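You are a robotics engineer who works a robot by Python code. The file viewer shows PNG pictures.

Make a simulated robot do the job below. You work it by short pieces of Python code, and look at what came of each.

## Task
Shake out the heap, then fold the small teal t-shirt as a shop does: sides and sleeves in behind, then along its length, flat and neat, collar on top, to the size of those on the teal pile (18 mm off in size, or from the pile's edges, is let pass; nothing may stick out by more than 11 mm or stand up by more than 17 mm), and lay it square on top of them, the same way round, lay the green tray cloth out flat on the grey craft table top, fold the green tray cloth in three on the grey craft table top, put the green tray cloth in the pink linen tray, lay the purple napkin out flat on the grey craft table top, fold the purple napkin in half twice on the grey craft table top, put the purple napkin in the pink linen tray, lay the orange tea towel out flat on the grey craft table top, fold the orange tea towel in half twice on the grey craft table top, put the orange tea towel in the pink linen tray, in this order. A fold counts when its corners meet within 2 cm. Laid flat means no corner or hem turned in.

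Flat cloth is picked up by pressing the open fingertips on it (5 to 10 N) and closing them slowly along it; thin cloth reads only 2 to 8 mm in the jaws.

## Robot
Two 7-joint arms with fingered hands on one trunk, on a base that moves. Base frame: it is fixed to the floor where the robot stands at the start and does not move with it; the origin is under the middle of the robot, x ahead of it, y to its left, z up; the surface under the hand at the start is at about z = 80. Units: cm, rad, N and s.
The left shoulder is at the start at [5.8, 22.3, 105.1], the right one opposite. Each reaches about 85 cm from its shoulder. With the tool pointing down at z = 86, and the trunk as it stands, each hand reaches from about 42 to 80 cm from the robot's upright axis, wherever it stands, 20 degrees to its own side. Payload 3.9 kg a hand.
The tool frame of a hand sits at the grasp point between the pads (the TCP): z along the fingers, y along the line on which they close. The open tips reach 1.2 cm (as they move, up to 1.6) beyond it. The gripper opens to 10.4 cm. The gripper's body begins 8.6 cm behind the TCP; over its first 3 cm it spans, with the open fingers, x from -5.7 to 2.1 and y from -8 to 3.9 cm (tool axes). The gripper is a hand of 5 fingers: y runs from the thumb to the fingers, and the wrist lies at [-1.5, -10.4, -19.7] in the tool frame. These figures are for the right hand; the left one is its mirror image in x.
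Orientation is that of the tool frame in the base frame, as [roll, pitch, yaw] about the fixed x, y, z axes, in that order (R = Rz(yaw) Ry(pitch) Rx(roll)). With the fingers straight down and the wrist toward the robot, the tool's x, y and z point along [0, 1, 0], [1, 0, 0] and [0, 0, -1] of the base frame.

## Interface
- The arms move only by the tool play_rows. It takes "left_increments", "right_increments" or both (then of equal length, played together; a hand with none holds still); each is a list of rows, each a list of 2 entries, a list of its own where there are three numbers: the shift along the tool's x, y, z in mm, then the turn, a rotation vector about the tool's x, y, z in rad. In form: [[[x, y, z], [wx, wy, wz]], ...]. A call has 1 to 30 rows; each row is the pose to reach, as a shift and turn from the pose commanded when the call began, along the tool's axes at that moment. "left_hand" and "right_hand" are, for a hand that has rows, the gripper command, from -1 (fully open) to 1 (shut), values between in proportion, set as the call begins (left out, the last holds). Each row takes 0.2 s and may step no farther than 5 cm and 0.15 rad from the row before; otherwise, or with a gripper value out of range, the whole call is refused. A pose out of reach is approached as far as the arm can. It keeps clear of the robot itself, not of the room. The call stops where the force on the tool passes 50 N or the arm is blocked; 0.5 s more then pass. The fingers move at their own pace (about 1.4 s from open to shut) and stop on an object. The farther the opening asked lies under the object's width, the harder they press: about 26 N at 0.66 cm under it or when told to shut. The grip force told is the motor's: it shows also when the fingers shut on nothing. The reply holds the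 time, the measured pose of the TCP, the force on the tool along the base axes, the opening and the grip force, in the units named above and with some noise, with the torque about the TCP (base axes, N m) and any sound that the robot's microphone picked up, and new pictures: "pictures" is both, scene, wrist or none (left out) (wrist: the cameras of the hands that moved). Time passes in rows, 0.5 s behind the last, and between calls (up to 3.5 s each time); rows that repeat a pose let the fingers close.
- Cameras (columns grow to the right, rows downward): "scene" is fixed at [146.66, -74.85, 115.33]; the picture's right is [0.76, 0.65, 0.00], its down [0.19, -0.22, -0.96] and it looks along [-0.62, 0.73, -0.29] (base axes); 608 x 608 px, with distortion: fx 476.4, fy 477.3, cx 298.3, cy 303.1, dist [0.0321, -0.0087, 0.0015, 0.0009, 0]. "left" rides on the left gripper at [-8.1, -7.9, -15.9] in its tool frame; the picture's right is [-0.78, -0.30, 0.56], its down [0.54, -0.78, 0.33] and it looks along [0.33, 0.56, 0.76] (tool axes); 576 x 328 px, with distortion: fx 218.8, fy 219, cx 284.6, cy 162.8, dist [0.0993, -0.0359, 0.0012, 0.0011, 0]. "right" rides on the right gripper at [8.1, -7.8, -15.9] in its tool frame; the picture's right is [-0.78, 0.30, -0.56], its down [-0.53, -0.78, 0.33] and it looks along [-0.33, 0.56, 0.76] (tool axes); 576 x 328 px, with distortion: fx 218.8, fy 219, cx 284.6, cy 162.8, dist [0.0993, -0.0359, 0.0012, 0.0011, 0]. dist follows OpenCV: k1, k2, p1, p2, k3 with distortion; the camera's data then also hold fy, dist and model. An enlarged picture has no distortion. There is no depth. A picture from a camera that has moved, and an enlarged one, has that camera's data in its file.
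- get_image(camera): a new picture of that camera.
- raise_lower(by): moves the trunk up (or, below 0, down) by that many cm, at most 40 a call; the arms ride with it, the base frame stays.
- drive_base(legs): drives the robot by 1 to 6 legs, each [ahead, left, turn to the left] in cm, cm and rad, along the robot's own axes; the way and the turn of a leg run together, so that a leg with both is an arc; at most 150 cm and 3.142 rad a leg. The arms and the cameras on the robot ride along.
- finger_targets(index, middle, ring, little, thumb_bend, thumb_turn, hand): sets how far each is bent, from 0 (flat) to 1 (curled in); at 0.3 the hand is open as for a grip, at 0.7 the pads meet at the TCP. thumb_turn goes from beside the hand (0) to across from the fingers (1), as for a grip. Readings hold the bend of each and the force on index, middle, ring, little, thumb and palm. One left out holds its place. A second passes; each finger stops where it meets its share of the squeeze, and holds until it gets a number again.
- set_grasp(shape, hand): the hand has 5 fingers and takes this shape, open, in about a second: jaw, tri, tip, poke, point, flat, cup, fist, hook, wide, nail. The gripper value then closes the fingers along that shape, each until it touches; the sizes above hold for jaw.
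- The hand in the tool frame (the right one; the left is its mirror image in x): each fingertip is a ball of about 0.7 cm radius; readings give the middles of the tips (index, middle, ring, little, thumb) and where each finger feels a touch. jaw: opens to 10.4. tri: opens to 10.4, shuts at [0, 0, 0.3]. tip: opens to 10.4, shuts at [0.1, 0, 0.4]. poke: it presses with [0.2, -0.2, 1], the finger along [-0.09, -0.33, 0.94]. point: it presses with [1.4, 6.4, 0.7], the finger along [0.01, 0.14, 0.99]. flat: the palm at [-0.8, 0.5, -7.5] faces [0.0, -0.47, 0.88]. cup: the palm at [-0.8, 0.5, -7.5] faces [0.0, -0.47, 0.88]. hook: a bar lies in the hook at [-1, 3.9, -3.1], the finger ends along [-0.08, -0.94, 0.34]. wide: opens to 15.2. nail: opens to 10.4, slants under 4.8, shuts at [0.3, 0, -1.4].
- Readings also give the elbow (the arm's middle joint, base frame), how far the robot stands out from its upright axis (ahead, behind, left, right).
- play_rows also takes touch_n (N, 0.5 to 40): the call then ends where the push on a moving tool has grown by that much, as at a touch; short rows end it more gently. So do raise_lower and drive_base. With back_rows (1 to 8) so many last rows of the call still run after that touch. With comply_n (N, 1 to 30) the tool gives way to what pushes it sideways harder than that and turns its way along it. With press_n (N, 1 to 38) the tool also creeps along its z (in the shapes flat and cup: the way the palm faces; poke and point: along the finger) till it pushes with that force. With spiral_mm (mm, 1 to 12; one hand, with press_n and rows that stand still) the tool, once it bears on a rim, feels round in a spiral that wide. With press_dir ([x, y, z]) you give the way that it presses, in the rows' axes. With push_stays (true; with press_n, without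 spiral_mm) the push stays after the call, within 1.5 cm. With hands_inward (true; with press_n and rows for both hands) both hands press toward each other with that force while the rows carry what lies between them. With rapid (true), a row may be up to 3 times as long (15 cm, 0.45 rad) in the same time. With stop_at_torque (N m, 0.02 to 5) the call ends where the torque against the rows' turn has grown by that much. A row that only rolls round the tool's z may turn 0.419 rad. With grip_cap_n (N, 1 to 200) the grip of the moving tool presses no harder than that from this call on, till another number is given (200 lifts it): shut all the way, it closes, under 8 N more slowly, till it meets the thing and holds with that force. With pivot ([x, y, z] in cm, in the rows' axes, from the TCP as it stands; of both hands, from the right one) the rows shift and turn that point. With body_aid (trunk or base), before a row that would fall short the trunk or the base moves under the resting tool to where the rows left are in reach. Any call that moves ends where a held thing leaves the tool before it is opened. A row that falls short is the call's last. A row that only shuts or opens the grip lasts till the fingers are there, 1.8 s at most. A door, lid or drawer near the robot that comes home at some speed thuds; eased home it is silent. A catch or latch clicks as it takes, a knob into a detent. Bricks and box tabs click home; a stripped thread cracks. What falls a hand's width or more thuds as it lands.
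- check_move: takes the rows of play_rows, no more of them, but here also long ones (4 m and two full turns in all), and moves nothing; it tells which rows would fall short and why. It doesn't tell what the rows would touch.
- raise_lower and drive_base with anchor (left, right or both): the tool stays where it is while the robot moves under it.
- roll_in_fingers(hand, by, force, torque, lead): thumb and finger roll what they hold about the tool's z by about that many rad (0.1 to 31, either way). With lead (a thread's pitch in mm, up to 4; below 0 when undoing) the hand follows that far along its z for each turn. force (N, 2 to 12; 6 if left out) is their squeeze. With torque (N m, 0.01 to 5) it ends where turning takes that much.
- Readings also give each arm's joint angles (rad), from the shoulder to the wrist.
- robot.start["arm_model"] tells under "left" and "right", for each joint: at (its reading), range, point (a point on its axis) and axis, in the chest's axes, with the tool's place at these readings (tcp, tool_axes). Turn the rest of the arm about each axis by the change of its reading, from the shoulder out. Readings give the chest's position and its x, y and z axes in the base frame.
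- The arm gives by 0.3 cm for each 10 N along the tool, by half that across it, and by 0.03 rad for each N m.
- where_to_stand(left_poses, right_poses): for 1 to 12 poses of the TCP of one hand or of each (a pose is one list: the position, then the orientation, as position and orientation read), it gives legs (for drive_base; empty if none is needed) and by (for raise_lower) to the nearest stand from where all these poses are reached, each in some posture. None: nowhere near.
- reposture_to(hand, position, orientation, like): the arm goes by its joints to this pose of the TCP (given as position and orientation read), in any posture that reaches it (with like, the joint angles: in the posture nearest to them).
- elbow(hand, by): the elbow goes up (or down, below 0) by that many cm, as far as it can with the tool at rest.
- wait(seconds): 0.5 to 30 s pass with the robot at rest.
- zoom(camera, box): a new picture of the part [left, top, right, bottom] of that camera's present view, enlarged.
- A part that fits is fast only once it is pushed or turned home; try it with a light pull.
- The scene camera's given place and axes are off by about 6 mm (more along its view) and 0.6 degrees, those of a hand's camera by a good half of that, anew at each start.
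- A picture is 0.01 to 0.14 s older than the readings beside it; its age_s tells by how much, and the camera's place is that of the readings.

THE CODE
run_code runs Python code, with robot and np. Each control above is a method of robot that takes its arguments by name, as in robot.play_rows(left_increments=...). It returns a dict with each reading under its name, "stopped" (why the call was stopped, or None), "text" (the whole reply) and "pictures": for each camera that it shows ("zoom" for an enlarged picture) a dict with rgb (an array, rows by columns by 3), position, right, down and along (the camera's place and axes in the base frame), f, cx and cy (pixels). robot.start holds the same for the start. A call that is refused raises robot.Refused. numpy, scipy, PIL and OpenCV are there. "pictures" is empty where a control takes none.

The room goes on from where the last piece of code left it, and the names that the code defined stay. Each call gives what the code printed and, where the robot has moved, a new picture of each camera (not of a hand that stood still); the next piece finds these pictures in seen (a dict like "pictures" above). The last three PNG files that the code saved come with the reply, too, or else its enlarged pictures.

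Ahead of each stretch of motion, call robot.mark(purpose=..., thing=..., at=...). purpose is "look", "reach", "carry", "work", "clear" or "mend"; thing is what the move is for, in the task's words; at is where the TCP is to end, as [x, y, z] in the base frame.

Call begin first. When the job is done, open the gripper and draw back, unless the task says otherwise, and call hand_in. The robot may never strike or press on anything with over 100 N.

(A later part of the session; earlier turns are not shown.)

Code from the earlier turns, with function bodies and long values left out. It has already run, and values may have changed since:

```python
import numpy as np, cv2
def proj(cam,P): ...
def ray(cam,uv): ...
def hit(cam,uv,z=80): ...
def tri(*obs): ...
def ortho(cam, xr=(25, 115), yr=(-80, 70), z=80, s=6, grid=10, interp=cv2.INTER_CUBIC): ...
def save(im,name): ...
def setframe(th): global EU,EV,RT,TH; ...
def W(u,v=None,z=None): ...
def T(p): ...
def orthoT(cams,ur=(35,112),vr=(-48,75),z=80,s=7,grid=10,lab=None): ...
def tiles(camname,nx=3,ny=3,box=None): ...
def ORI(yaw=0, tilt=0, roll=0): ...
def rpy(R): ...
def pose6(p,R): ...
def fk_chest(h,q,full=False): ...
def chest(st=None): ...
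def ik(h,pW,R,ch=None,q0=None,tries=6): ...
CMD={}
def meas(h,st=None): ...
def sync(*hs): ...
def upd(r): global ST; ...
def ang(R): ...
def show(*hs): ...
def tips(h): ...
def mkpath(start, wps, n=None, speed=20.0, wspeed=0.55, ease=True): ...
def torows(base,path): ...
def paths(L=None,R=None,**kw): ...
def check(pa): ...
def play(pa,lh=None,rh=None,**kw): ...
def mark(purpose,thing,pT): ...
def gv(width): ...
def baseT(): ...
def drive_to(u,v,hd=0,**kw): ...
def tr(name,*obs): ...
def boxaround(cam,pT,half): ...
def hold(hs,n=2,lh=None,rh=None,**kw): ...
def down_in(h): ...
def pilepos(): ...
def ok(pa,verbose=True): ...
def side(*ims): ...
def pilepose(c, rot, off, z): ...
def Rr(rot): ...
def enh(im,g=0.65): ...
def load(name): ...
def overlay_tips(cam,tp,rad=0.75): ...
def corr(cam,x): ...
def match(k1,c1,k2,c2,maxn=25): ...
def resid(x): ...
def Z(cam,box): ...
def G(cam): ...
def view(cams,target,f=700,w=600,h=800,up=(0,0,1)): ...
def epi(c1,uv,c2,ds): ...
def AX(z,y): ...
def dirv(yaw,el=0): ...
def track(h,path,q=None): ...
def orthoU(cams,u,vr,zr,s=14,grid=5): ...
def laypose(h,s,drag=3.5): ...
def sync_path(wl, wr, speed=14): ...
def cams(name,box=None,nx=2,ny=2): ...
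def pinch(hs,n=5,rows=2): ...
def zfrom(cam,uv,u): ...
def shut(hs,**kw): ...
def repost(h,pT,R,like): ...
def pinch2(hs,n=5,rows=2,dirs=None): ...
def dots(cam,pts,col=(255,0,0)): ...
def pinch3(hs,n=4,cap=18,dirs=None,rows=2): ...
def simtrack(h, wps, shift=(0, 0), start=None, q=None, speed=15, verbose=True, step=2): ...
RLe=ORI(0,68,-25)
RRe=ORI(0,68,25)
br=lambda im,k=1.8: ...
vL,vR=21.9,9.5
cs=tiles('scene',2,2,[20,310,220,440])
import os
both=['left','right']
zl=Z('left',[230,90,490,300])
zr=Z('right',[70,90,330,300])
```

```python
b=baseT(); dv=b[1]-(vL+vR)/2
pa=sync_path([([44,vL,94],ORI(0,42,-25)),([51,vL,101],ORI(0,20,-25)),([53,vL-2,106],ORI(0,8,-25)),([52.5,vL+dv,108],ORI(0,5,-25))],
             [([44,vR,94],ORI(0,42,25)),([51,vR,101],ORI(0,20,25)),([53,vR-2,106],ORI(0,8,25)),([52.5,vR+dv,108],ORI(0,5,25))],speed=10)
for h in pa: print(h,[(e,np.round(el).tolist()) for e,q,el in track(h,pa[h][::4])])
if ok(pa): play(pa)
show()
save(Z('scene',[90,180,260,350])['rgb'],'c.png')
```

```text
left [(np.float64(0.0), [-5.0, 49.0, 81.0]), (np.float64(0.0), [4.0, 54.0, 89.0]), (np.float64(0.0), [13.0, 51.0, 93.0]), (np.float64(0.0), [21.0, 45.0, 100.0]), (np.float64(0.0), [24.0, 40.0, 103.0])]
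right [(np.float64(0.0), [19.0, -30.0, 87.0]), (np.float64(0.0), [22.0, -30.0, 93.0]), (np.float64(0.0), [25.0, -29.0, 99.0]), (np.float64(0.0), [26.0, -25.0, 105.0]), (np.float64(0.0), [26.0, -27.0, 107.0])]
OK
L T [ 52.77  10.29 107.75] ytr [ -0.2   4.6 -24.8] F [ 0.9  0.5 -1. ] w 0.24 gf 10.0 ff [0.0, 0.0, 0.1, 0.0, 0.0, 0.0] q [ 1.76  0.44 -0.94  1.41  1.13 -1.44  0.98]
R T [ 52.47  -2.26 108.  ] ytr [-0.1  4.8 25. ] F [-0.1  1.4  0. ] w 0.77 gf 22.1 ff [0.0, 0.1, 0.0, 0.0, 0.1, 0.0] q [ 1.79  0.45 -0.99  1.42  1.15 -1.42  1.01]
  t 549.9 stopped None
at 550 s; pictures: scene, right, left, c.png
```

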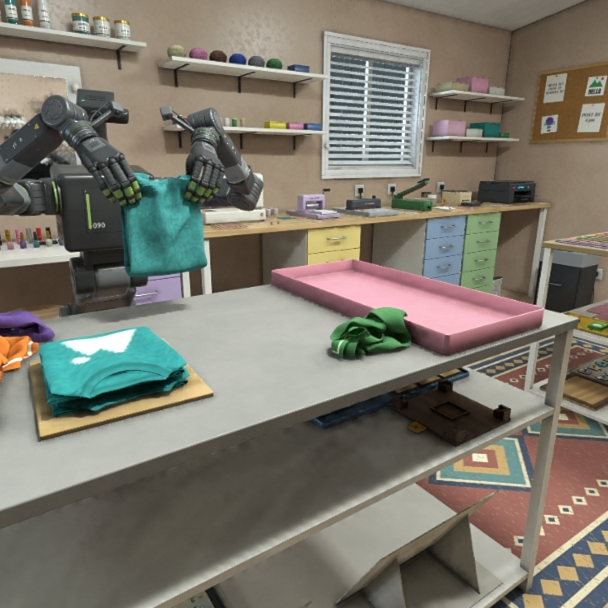

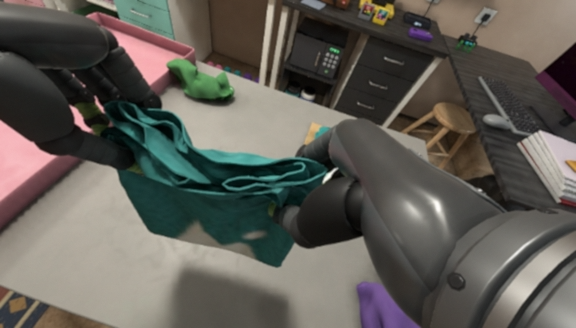

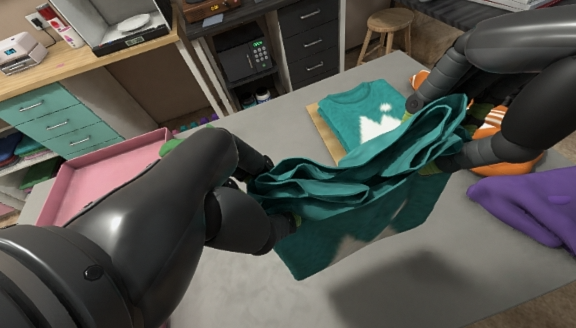

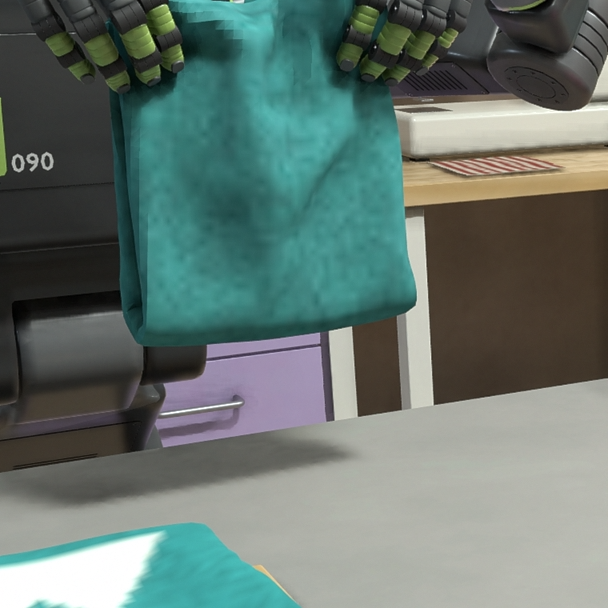

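```python
drive_to(8.3,-16.0)
show()
cl=cams('left'); cr=cams('right')
save(Z('scene',[0,170,260,430])['rgb'],'c.png')
save(side(orthoT(cr,(60,102),(-36,4),84.0,s=12,grid=5),orthoT(cl,(60,102),(-36,4),84.0,s=12,grid=5)),'b.png')
```

```text
base [  8.15 -16.11  -0.17] None
L T [ 72.39  -9.83 107.71] ytr [ -0.3   4.6 -24.7] F [-0.3 -0.1  0.3] w 0.24 gf 10.2 ff [0.0, 0.1, 0.1, 0.0, 0.1, 0.1] q [ 1.76  0.44 -0.94  1.41  1.13 -1.43  0.98]
R T [ 72.11 -22.44 107.95] ytr [-0.3  4.7 25. ] F [-0.1  0.4 -0.1] w 0.77 gf 22.2 ff [0.0, 0.0, 0.0, 0.0, 0.1, 0.1] q [ 1.79  0.45 -0.99  1.42  1.15 -1.42  1.01]
  t 553.0 stopped None
at 554 s; pictures: scene, right, left, c.png, b.png
```

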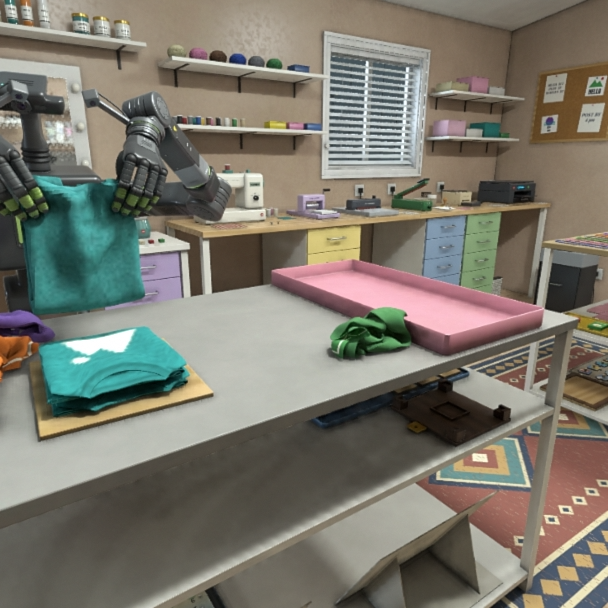

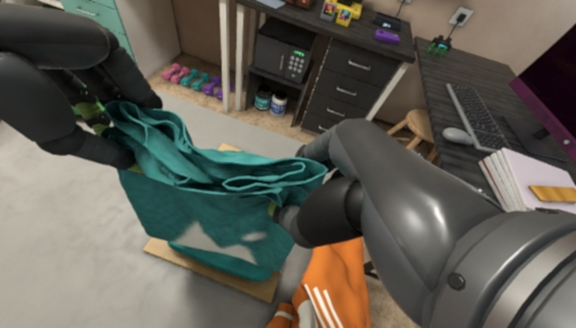

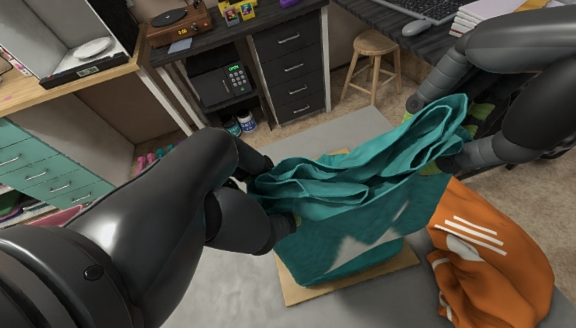

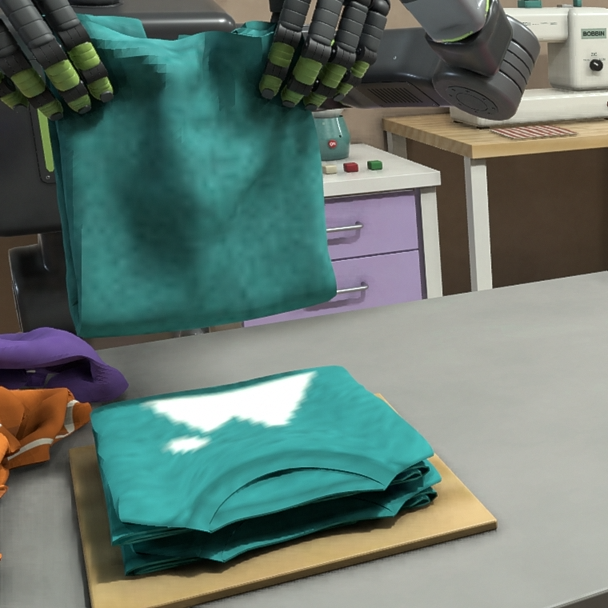

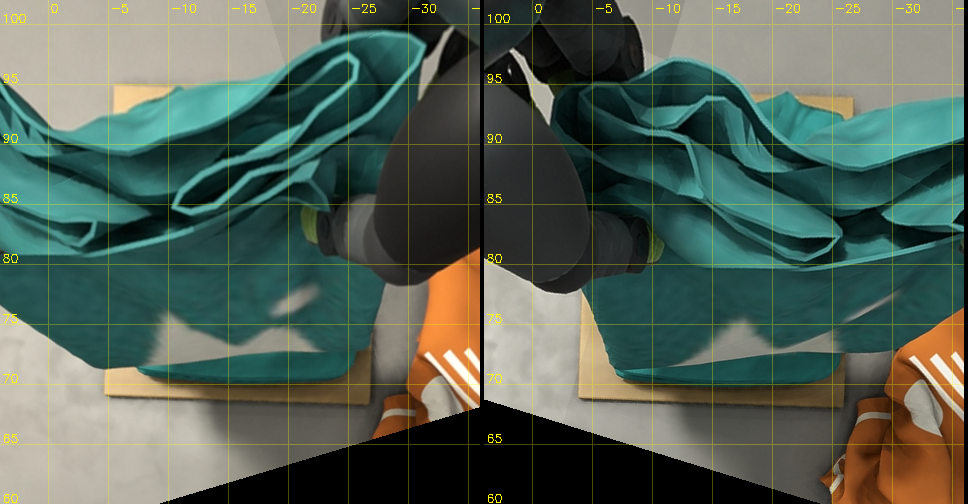

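```python
zl=Z('left',[260,200,460,320]); zr=Z('right',[120,190,320,310]); zs=Z('scene',[15,270,175,380])
save(br(zl['rgb'],1.5),'a.png'); save(br(zr['rgb'],1.5),'b.png'); save(zs['rgb'],'c.png')
```

```text
at 554 s; pictures: a.png, b.png, c.png
```

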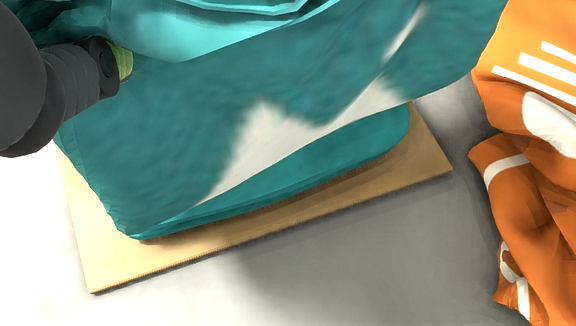

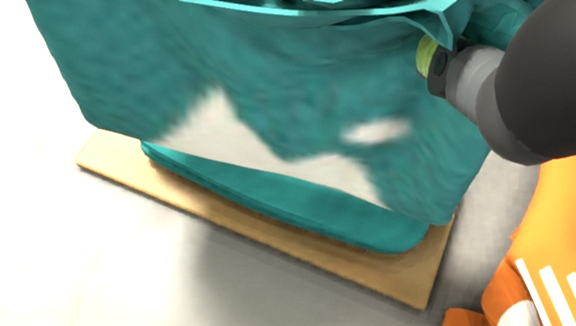

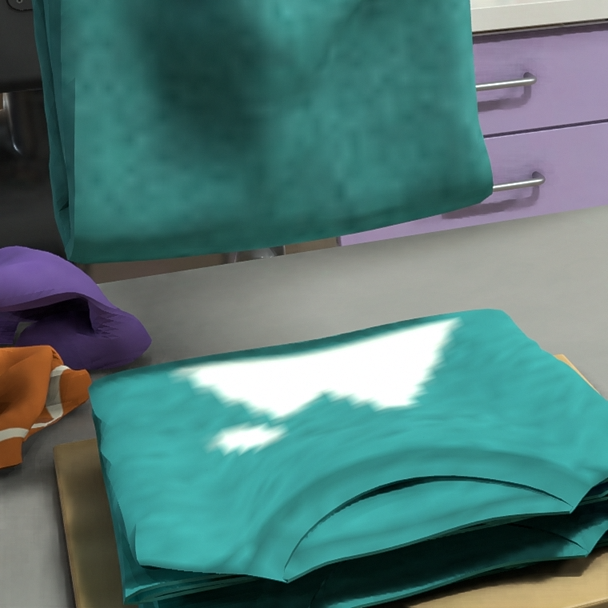

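```python
tr('pk L near bottom',(zl,(128,234)),(zr,(90,122)))
tr('pk R near bottom',(zl,(468,75)),(zr,(448,222)))
tr('pk R near bottom 3',(zl,(468,75)),(zr,(448,222)),(zs,(60,240)))
tr('print peak',(zl,(260,98)),(zr,(218,88)))
tr('board NL',(zl,(90,293)),(zr,(76,160)))
tr('board NR',(zl,(452,170)),(zr,(424,308)),(zs,(53,448)))
tr('pile NR',(zl,(408,125)),(zr,(425,235)),(zs,(90,385)))
tr('pile NL',(zl,(140,232)),(zr,(141,146)),(zs,(505,315)))
for nm,uv,u in (('pk R bottom',(75,262),72.5),('pk L bottom',(485,203),72.5),('pk L side',(493,188),73.5),('pk R far side',(76,225),74),('pk R near side',(55,220),70.7)):
    print(nm,np.round(zfrom(zs,uv,u),1))
```

```text
pk L near bottom [69.49 -7.79 92.64] [0.13 0.13]
pk R near bottom [ 70.53 -25.53  93.7 ] [0.25 0.25]
pk R near bottom 3 [ 71.11 -25.98  91.31] [0.66 0.3  0.46]
print peak [ 70.5  -14.85 101.18] [0.03 0.03]
board NL [69.48 -3.38 80.89] [0.22 0.22]
board NR [ 68.67 -27.14  80.47] [0.22 0.22 0.02]
pile NR [ 71.5  -25.32  84.16] [0.56 0.55 0.05]
pile NL [71.11 -7.19 83.82] [0.53 0.29 0.77]
pk R bottom [ 72.5 -25.2  90.3]
pk L bottom [72.5 -7.3 90.3]
pk L side [73.5 -7.1 91.3]
pk R far side [ 74.  -25.   92.4]
pk R near side [ 70.7 -25.6  91.9]
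at 554 s; pictures: none, as the robot has not moved
```

```python
vc=-15.85; hw=6.3
def two(pts,tilt=5):
    L=[([p[0],vc+hw,p[1]],ORI(0,p[2] if len(p)>2 else tilt,-25)) for p in pts]; R=[([p[0],vc-hw,p[1]],ORI(0,p[2] if len(p)>2 else tilt,25)) for p in pts]
    return L,R
pa=sync_path(*two([(70.3,104.5),(70.4,102.7),(75,101.2),(80,97.3)]),speed=5)
if ok(pa): play(pa)
show()
cl=cams('left'); cr=cams('right')
save(Z('scene',[10,220,210,420])['rgb'],'c.png')
save(side(orthoT(cr,(60,102),(-36,4),86.0,s=12,grid=5),orthoT(cl,(60,102),(-36,4),86.0,s=12,grid=5)),'b.png')
```

```text
OK
L T [80.14 -9.79 97.21] ytr [ -0.3   5.  -25.1] F [-0.7  0.7 -0.2] w 0.24 gf 9.9 ff [0.0, 0.1, 0.0, 0.0, 0.1, 0.1] q [ 1.61  0.36 -1.    1.16  1.05 -1.17  0.81]
R T [ 80.03 -22.02  97.11] ytr [ 0.3  4.7 24.8] F [ 0.4 -0.1  0.2] w 0.77 gf 21.7 ff [0.1, 0.1, 0.0, 0.1, 0.1, 0.1] q [ 1.64  0.36 -1.04  1.15  1.08 -1.15  0.83]
  t 558.0 stopped None
at 558 s; pictures: scene, right, left, c.png, b.png
```

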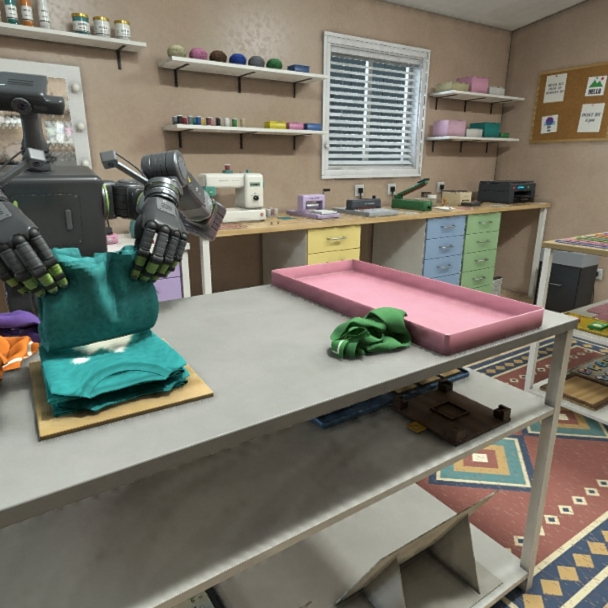

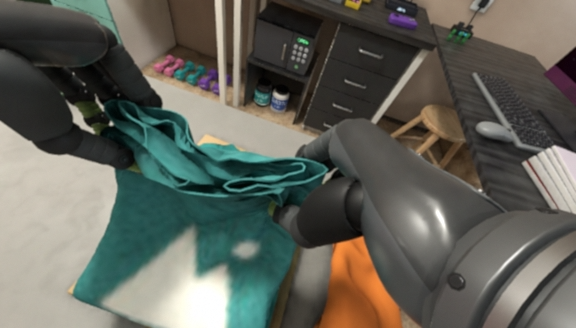

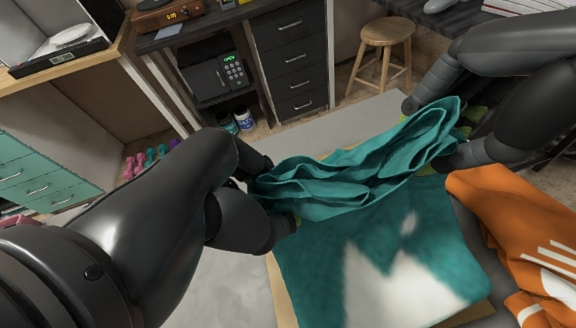

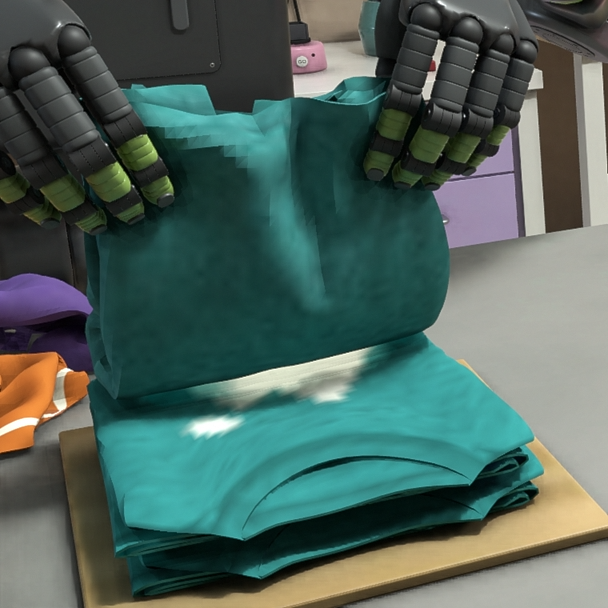

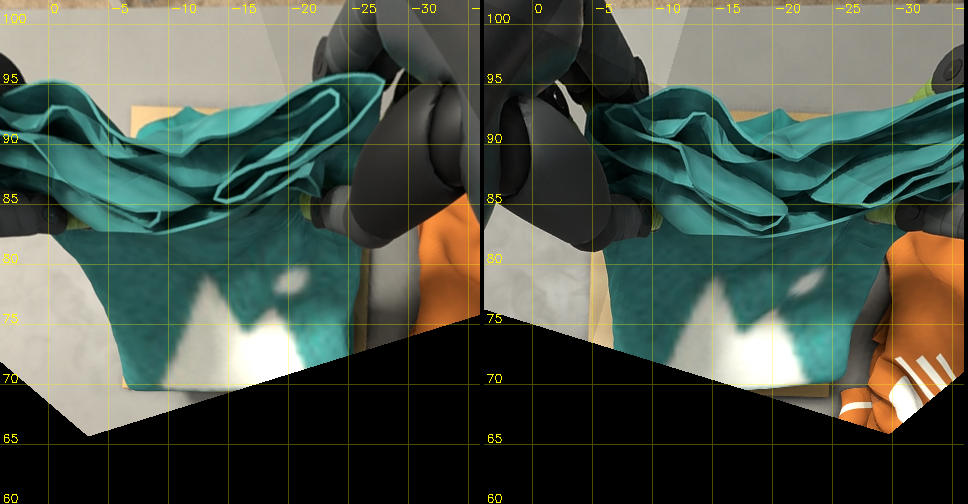

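```python
pa=sync_path(*two([(83.8,93.3),(86.4,89.3)]),speed=5)
if ok(pa): play(pa)
show()
cl=cams('left'); cr=cams('right')
save(Z('scene',[10,250,210,420])['rgb'],'c.png')
save(Z('scene',[20,300,110,400])['rgb'],'a.png')
save(side(orthoT(cr,(60,102),(-36,4),87.0,s=12,grid=5),orthoT(cl,(60,102),(-36,4),87.0,s=12,grid=5)),'b.png')
```

```text
OK
L T [86.29 -9.68 89.21] ytr [ -0.2   5.1 -25.1] F [-0.3  0.5 -0.3] w 0.24 gf 9.5 ff [0.1, 0.1, 0.0, 0.0, 0.0, 0.0] q [ 1.57  0.18 -0.98  0.71  1.08 -0.95  0.53]
R T [ 86.55 -22.11  89.22] ytr [ 0.3  4.7 24.8] F [-0.3 -0.3  0.1] w 0.77 gf 22.6 ff [0.0, 0.0, 0.1, 0.1, 0.1, 0.0] q [ 1.59  0.17 -1.02  0.68  1.11 -0.94  0.53]
  t 561.3 stopped None
at 562 s; pictures: scene, right, left, c.png, a.png, b.png
```

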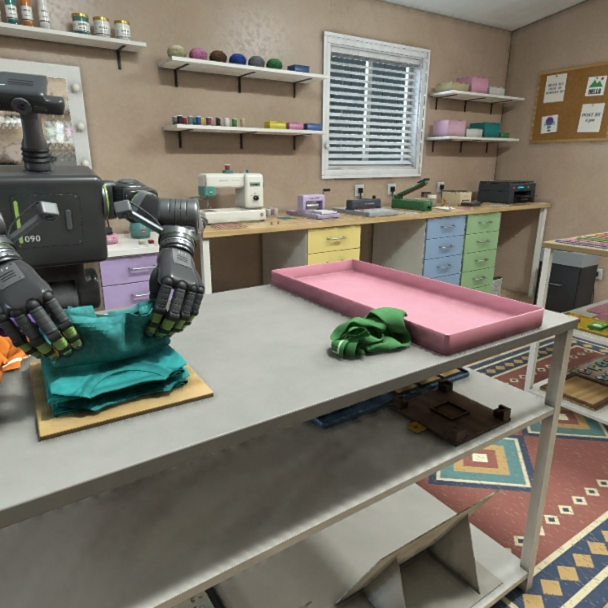

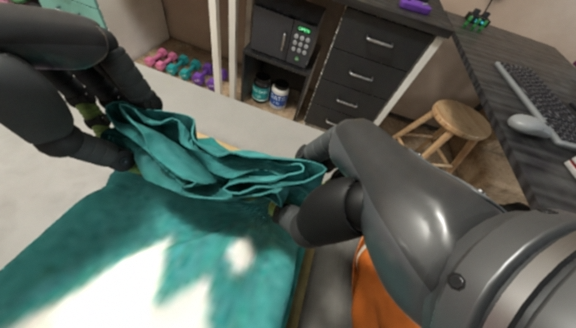

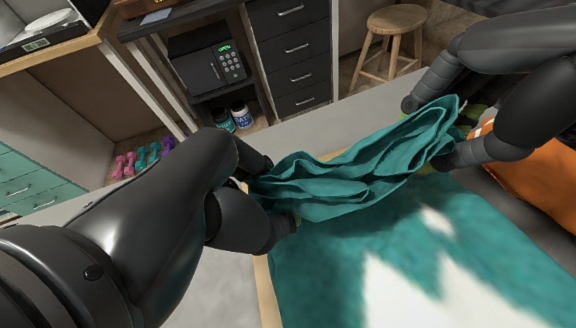

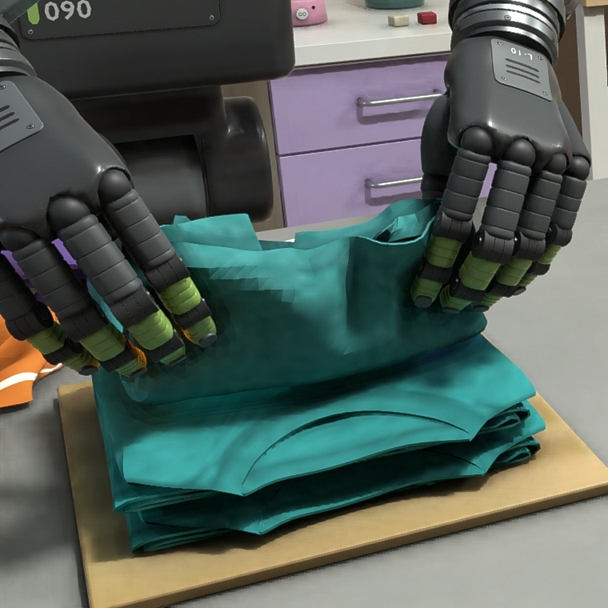

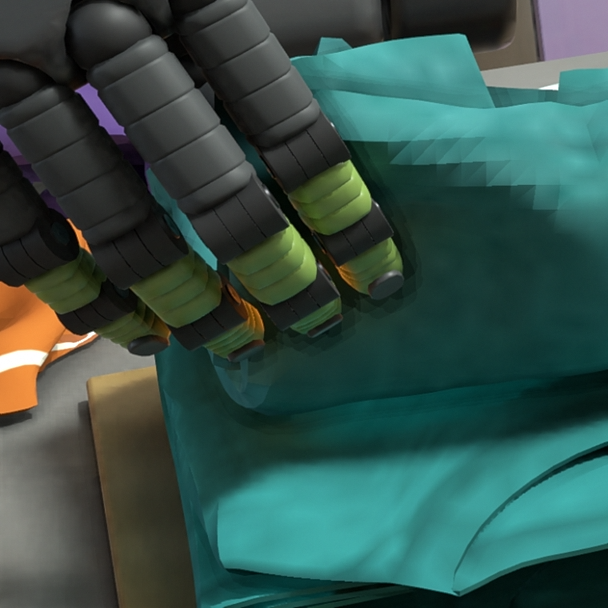

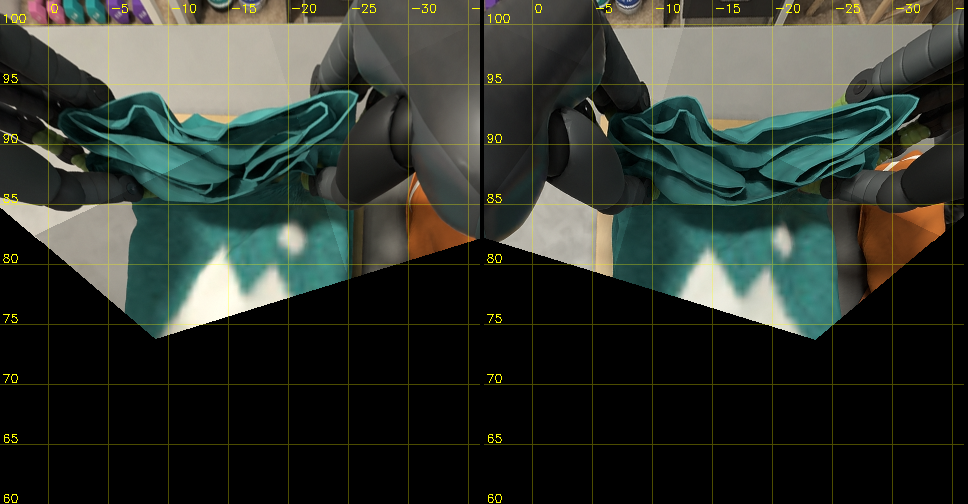

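```python
mark('clear','small teal t-shirt on the teal pile',[88,-16,101])
pa=sync_path(*two([(88.2,89.6,10)]),speed=3)
if ok(pa): play(pa,lh=gv(6.5),rh=gv(6.5))
save(Z('scene',[10,250,210,420])['rgb'],'a.png')
pa=sync_path(*two([(91,90.6,20),(92.3,92,25),(91,97,22)]),speed=5)
if ok(pa): play(pa)
show()
save(Z('scene',[10,250,210,420])['rgb'],'c.png')
```

```text
OK
OK
L T [90.99 -9.76 96.84] ytr [ -0.   22.1 -25. ] F [ 0.1 -0.3  0. ] w 6.49 gf 0.1 ff [0.0, 0.1, 0.1, 0.0, 0.0, 0.1] q [ 1.64  0.16 -0.98  0.66  1.03 -0.71  0.47]
R T [ 90.99 -22.    96.89] ytr [-0.1 22.3 25. ] F [ 0.1 -1.1  0. ] w 6.76 gf 0.1 ff [0.1, 0.0, 0.0, 0.1, 0.0, 0.1] q [ 1.66  0.16 -1.03  0.65  1.05 -0.69  0.49]
  t 566.9 stopped None
at 567 s; pictures: scene, right, left, a.png, c.png
```

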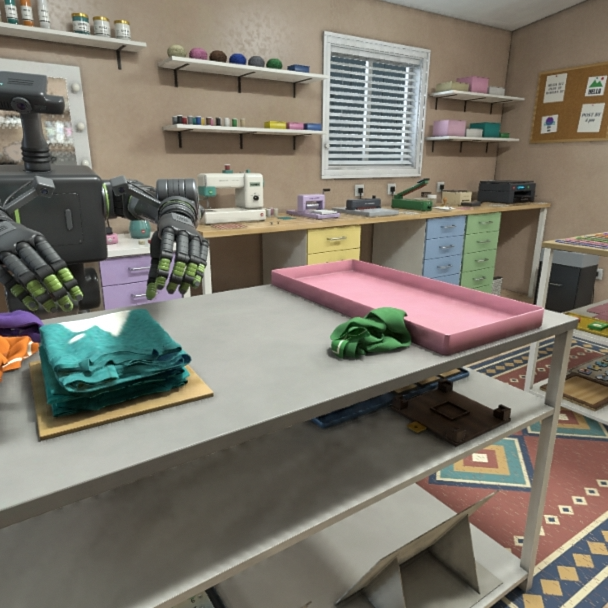

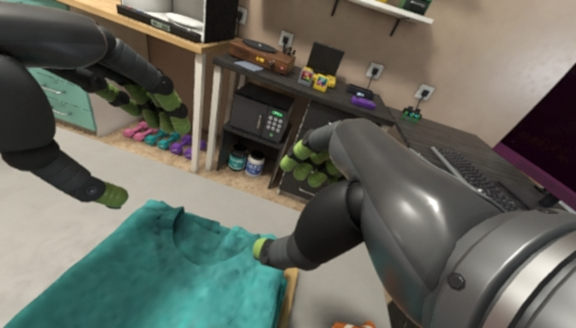

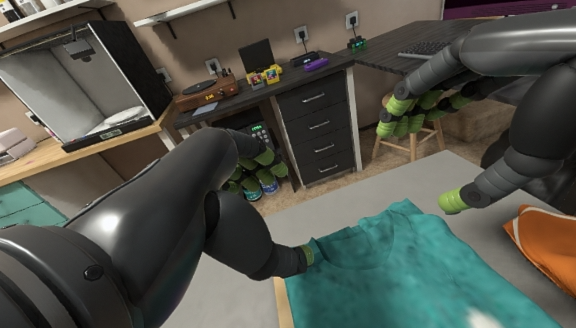

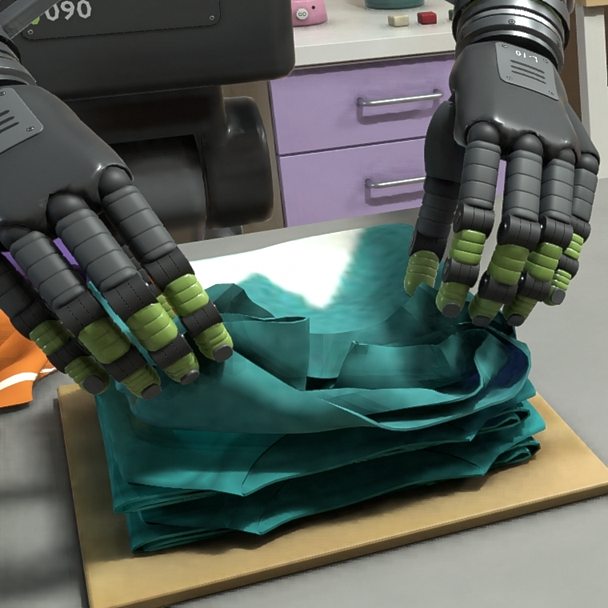

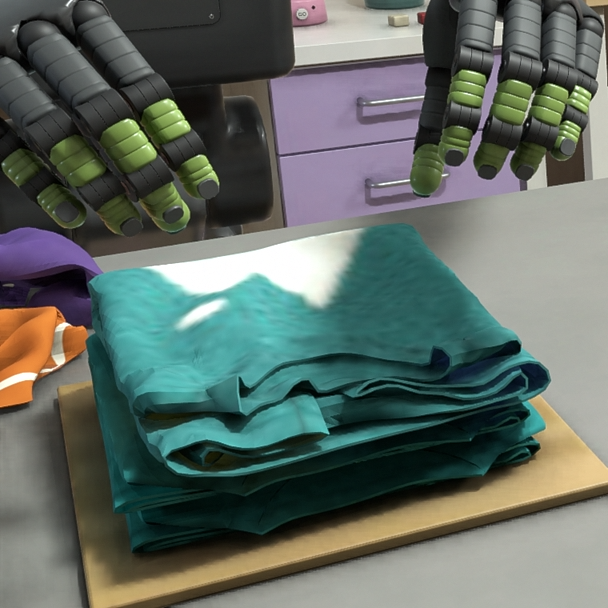

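```python
zl=Z('left',[270,185,490,328]); zr=Z('right',[80,185,310,328]); zs=Z('scene',[40,320,200,420])
save(np.vstack([br(zl['rgb'],1.3),br(zr['rgb'],1.3)]),'a.png'); save(Z('scene',[35,335,115,415])['rgb'],'b.png'); save(Z('scene',[120,325,200,405])['rgb'],'c.png')
```

```text
at 567 s; pictures: a.png, b.png, c.png
```

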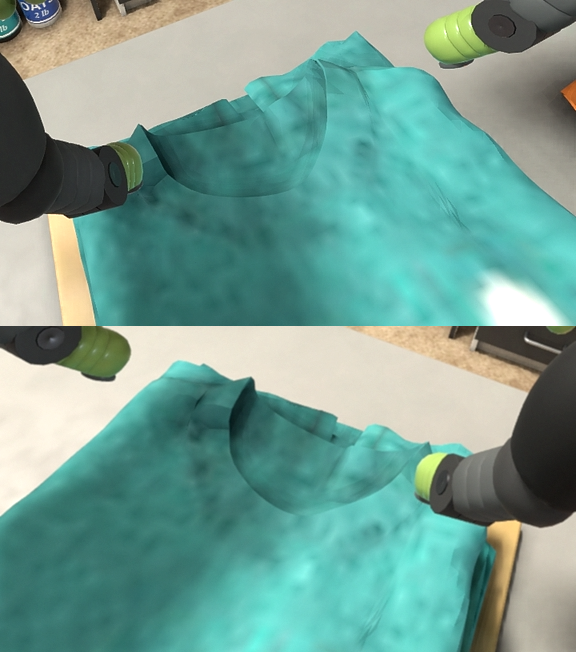

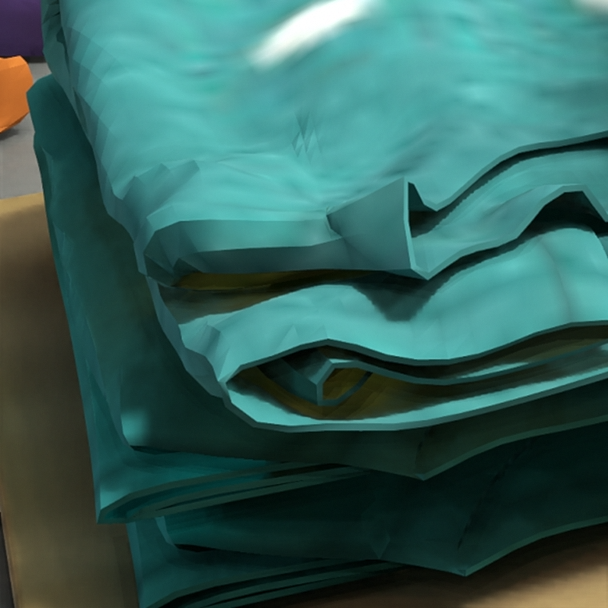

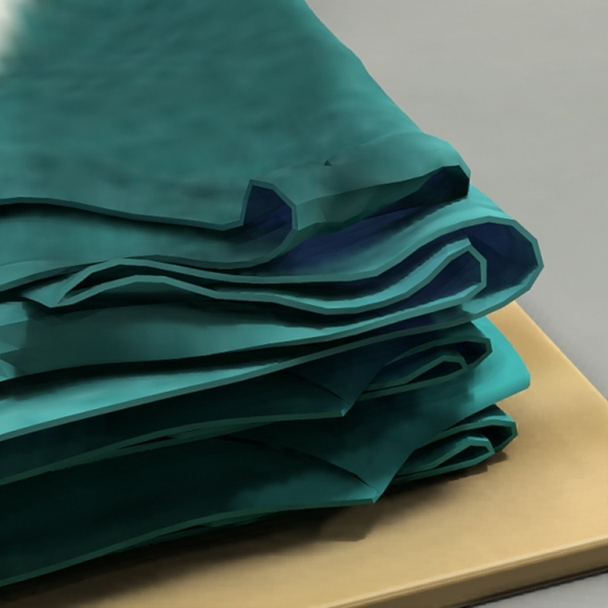

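```python
zb=Z('scene',[35,335,115,415]); zc=Z('scene',[120,325,200,405])
tr('L neck',(zl,(138,125)),(zr,(252,51)),(zc,(255,185)))
tr('R neck',(zl,(313,58)),(zr,(429,116)),(zb,(408,180)))
tr('R hem corner',(zl,(357,31)),(zb,(225,385)))
tr('R hem corner b',(zl,(357,31)),(zb,(300,345)))
tr('L hem corner',(zr,(203,38)),(zc,(520,232)))
tr('R shoulder',(zl,(415,70)),(zb,(150,240)))
tr('L shoulder',(zr,(175,37)),(zc,(460,168)))
tr('R flap inner',(zl,(247,82)),(zr,(365,101)))
tr('L flap inner',(zl,(228,98)),(zr,(335,90)),(zc,(25,298)))
tr('front neck low',(zl,(245,197)),(zr,(300,188)))
for nm,c,uv,z in (('pile R neck',zb,(422,475),83.7),('pile L neck',zc,(343,415),83.7),('pile R hem',zb,(100,520),83.2),('pile L hem',zc,(490,345),83.4)):
    print(nm,np.round(T(hit(c,uv,z)),1))
cl=cams('left'); cr=cams('right')
save(side(orthoT(cr,(70,102),(-32,0),87.8,s=16,grid=5),orthoT(cl,(70,102),(-32,0),87.8,s=16,grid=5)),'b.png')
```

```text
L neck [ 93.75 -11.46  88.31] [0.31 0.08 0.25]
R neck [ 93.59 -20.78  88.74] [0.19 0.33 0.17]
R hem corner [ 95.76 -24.43  86.62] [0.16 0.16]
R hem corner b [ 95.37 -23.59  87.12] [0.66 0.66]
L hem corner [95.12 -7.38 86.46] [0.55 0.55]
R shoulder [ 91.58 -24.72  87.81] [0.09 0.09]
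L shoulder [93.45 -7.51 87.67] [0.02 0.02]
R flap inner [ 94.79 -17.57  86.76] [0.2 0.2]
L flap inner [ 94.18 -16.15  87.19] [0.03 0.16 0.18]
front neck low [ 92.43 -15.59  80.37] [0.1 0.1]
pile R neck [ 95.2 -21.2  83.7]
pile L neck [ 95.2 -10.8  83.7]
pile R hem [ 92.9 -26.4  83.2]
pile L hem [92.9 -6.9 83.4]
at 567 s; pictures: b.png
```

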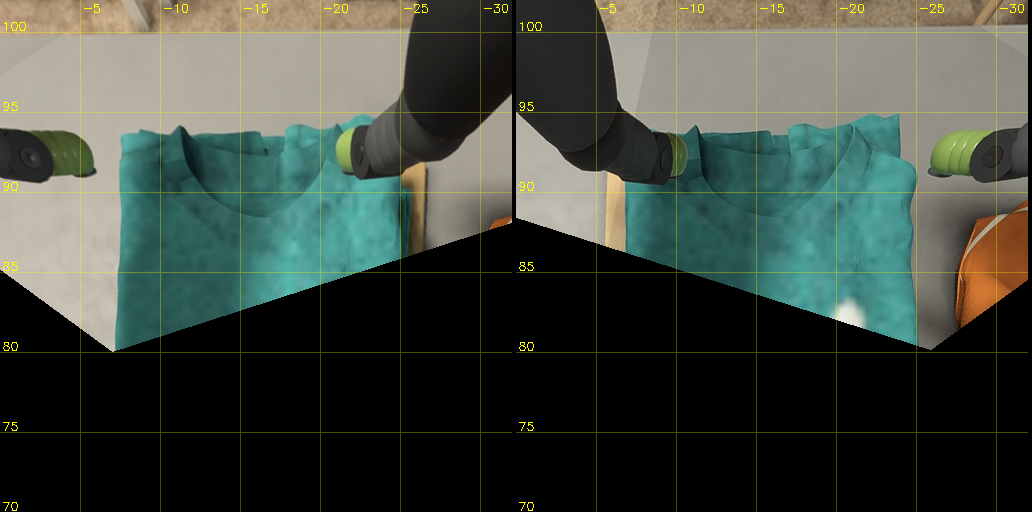

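```python
mark('mend','small teal t-shirt, fold edge on the pile',[72,-16,96])
pa=sync_path(*two([(82,100,15),(73,99,15)]),speed=14)
if ok(pa): play(pa,lh=gv(5),rh=gv(5))
show()
cl=cams('left'); cr=cams('right')
save(side(orthoT(cr,(62,102),(-32,0),87.0,s=16,grid=5),orthoT(cl,(62,102),(-32,0),87.0,s=16,grid=5)),'b.png')
zl=Z('left',[250,130,490,328]); zr=Z('right',[80,130,320,328])
save(np.vstack([br(zl['rgb'],1.2),br(zr['rgb'],1.2)]),'a.png')
zs=Z('scene',[30,295,200,420]); save(zs['rgb'],'c.png')
```

```text
OK
L T [73.08 -9.69 99.03] ytr [  0.1  14.9 -25.3] F [-0.2  0.1 -0.1] w 4.95 gf 0.1 ff [0.0, 0.1, 0.1, 0.0, 0.0, 0.0] q [ 1.52  0.56 -0.99  1.67  0.87 -1.19  1.09]
R T [ 73.26 -21.94  98.98] ytr [ 0.1 14.8 25.1] F [ 0.8 -0.5 -1. ] w 4.97 gf 0.1 ff [0.0, 0.0, 0.1, 0.0, 0.0, 0.1] q [ 1.56  0.55 -1.04  1.65  0.88 -1.17  1.11]
  t 569.7 stopped None
at 570 s; pictures: scene, right, left, b.png, a.png, c.png
```

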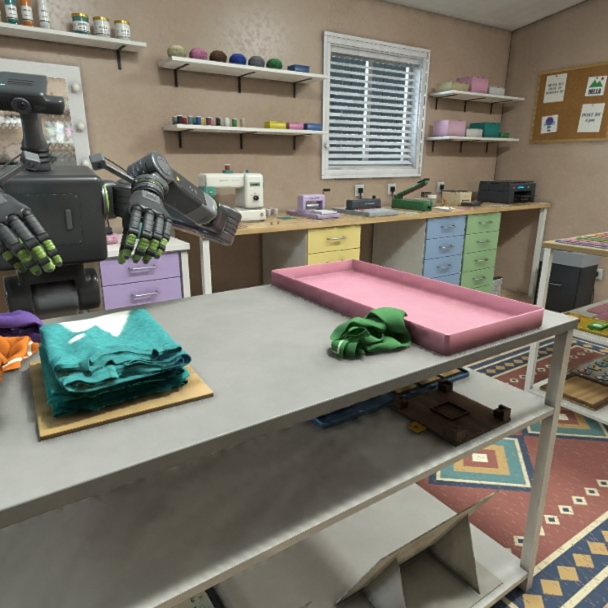

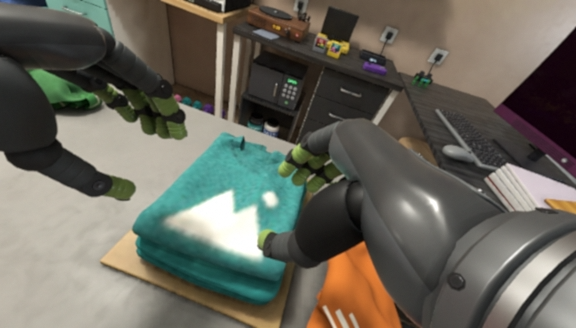

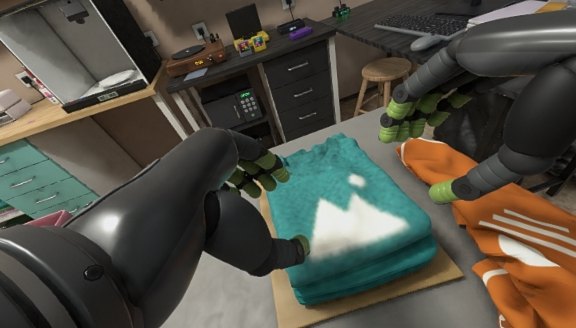

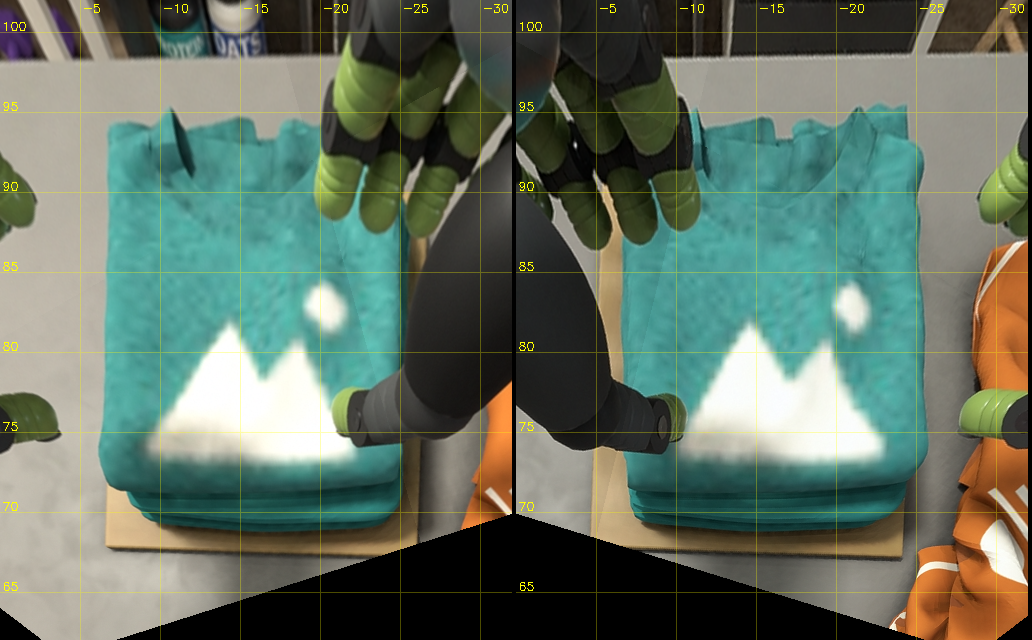

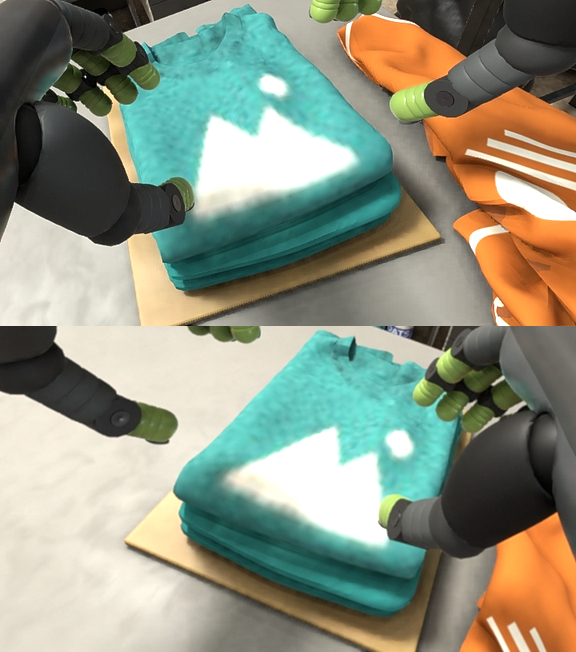

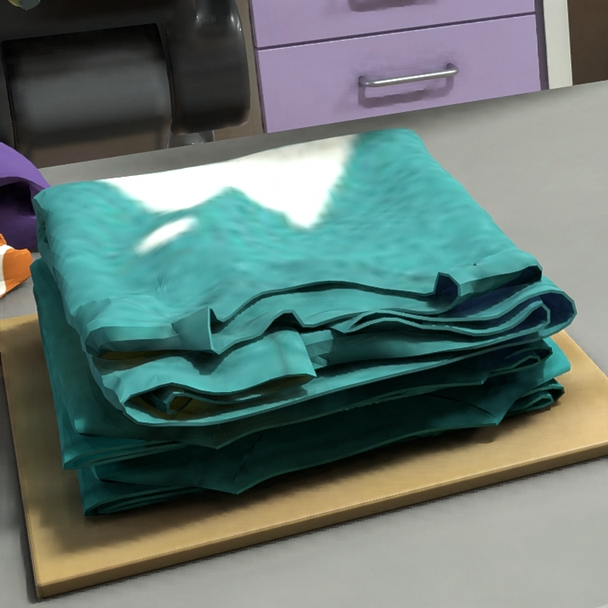

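```python
def sweep(c1,c2,ur,vr,zs,s=6,win=15,sig=4):
    best=None; sc=[]
    for z in zs:
        a=orthoT(c1,ur,vr,z,s=s,grid=0).astype(np.float32).mean(2); b=orthoT(c2,ur,vr,z,s=s,grid=0).astype(np.float32).mean(2)
        a=cv2.GaussianBlur(a,(0,0),0.8); b=cv2.GaussianBlur(b,(0,0),0.8)
        a=a-cv2.GaussianBlur(a,(0,0),sig); b=b-cv2.GaussianBlur(b,(0,0),sig)
        a=np.clip(a,-6,6); b=np.clip(b,-6,6)
        f=lambda x: cv2.boxFilter(x,-1,(win,win))
        sc.append(f(a*b)/np.sqrt(f(a*a)*f(b*b)+1e-3))
    sc=np.array(sc); return np.array(zs)[sc.argmax(0)],sc.max(0)
cl=[G('left')]+tiles('left',2,2,[250,120,450,310]); cr=[G('right')]+tiles('right',2,2,[120,120,320,310])
ur=(70,97); vr=(-27,-5)
H,S=sweep(cl,cr,ur,vr,np.arange(85.5,90.5,0.1),s=6,win=21)
np.set_printoptions(linewidth=200)
print('      ',np.arange(-8,-25,-2.))
for u in np.arange(94,71,-2.):
    row=[]
    for v in np.arange(-8,-25,-2.):
        i=int((ur[1]-u)*6); j=int((vr[1]-v)*6); row.append('%5.1f'%H[i,j] if S[i,j]>0.45 else '  -  ')
    print(u,' '.join(row))
print(T(zl['position']),T(zr['position']))
def tangent_u(cam,uv,zc,r):
    # circle in the u-z plane, centre height zc, radius r, touching the ray from the far side -> its outermost (smallest) u
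    o,d=ray(cam,uv); o=T(o); d=T(d); n=np.array([-d[2],d[0]]); n/=np.linalg.norm(n)
    uc=o[0]+(r-n[1]*(zc-o[2]))/n[0]; p=o+d*(zc-o[2])/d[2]
    return round(uc-r,2),round(p[1],1)
for nm,c,uv,zc,r in (('pk L',zl,(185,262),86.8,1.7),('pk M',zl,(290,226),86.8,1.7),('pk R',zl,(380,180),86.8,1.7),('pk L',zr,(195,183),86.8,1.7),('pk R',zr,(400,250),86.8,1.7),
                     ('p2 L',zl,(200,281),83.4,0.9),('p2 M',zl,(300,250),83.4,0.9),('p2 R',zl,(385,212),83.4,0.9),('p2 L',zr,(200,207),83.4,0.9),('p2 R',zr,(385,275),83.4,0.9),
                     ('p1 L',zl,(200,291),81.7,0.9),('p1 R',zl,(375,228),81.7,0.9),('p1 L',zr,(205,222),81.7,0.9),('p1 R',zr,(380,291),81.7,0.9)):
    print(nm,tangent_u(c,uv,zc,r))
```

```text
[ -8. -10. -12. -14. -16. -18. -20. -22. -24.]
94.0   -    90.0  88.9  87.6  88.9  89.6  89.5   -     -  
92.0  85.7   -    90.3  87.0  87.3  90.4  90.4   -     -  
90.0   -     -    86.9  87.0  87.3  87.6   -     -     -  
88.0   -     -    87.1  87.4  87.6  87.8   -     -     -  
86.0   -     -    87.5  87.6  87.8  87.9  87.8  87.2  86.5
84.0   -    87.7  87.8  87.4  87.8  88.4  88.4  88.0  86.9
82.0   -    88.0  87.6  87.6  87.8  88.6  88.6  88.2  86.9
80.0   -    87.9  87.8  87.8  88.1  88.7  88.5  88.2  86.9
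78.0   -    88.4  88.3  88.3  88.3  88.7  88.6  89.0   -  
76.0  86.6  88.4  88.6  88.3  88.4  88.4  88.6  88.7   -  
74.0   -    88.5  88.7  88.7  88.6  88.6  85.6  88.9   -  
72.0   -    85.5  88.9  88.9  88.9  88.8  88.7  85.5  85.5
[ 61.   -10.46 114.54] [ 61.   -21.36 114.21]
pk L (np.float64(71.26), np.float64(-8.4))
pk M (np.float64(71.05), np.float64(-16.1))
pk R (np.float64(71.82), np.float64(-23.4))
pk L (np.float64(71.32), np.float64(-8.9))
pk R (np.float64(72.09), np.float64(-23.9))
p2 L (np.float64(70.84), np.float64(-8.9))
p2 M (np.float64(70.42), np.float64(-16.6))
p2 R (np.float64(70.79), np.float64(-23.7))
p2 L (np.float64(71.06), np.float64(-8.8))
p2 R (np.float64(71.31), np.float64(-23.6))
p1 L (np.float64(70.72), np.float64(-8.5))
p1 R (np.float64(70.53), np.float64(-22.9))
p1 L (np.float64(70.75), np.float64(-9.2))
p1 R (np.float64(70.7), np.float64(-23.8))
at 570 s; pictures: 1055_zoom.png, 1056_zoom.png, 1057_zoom.png
```

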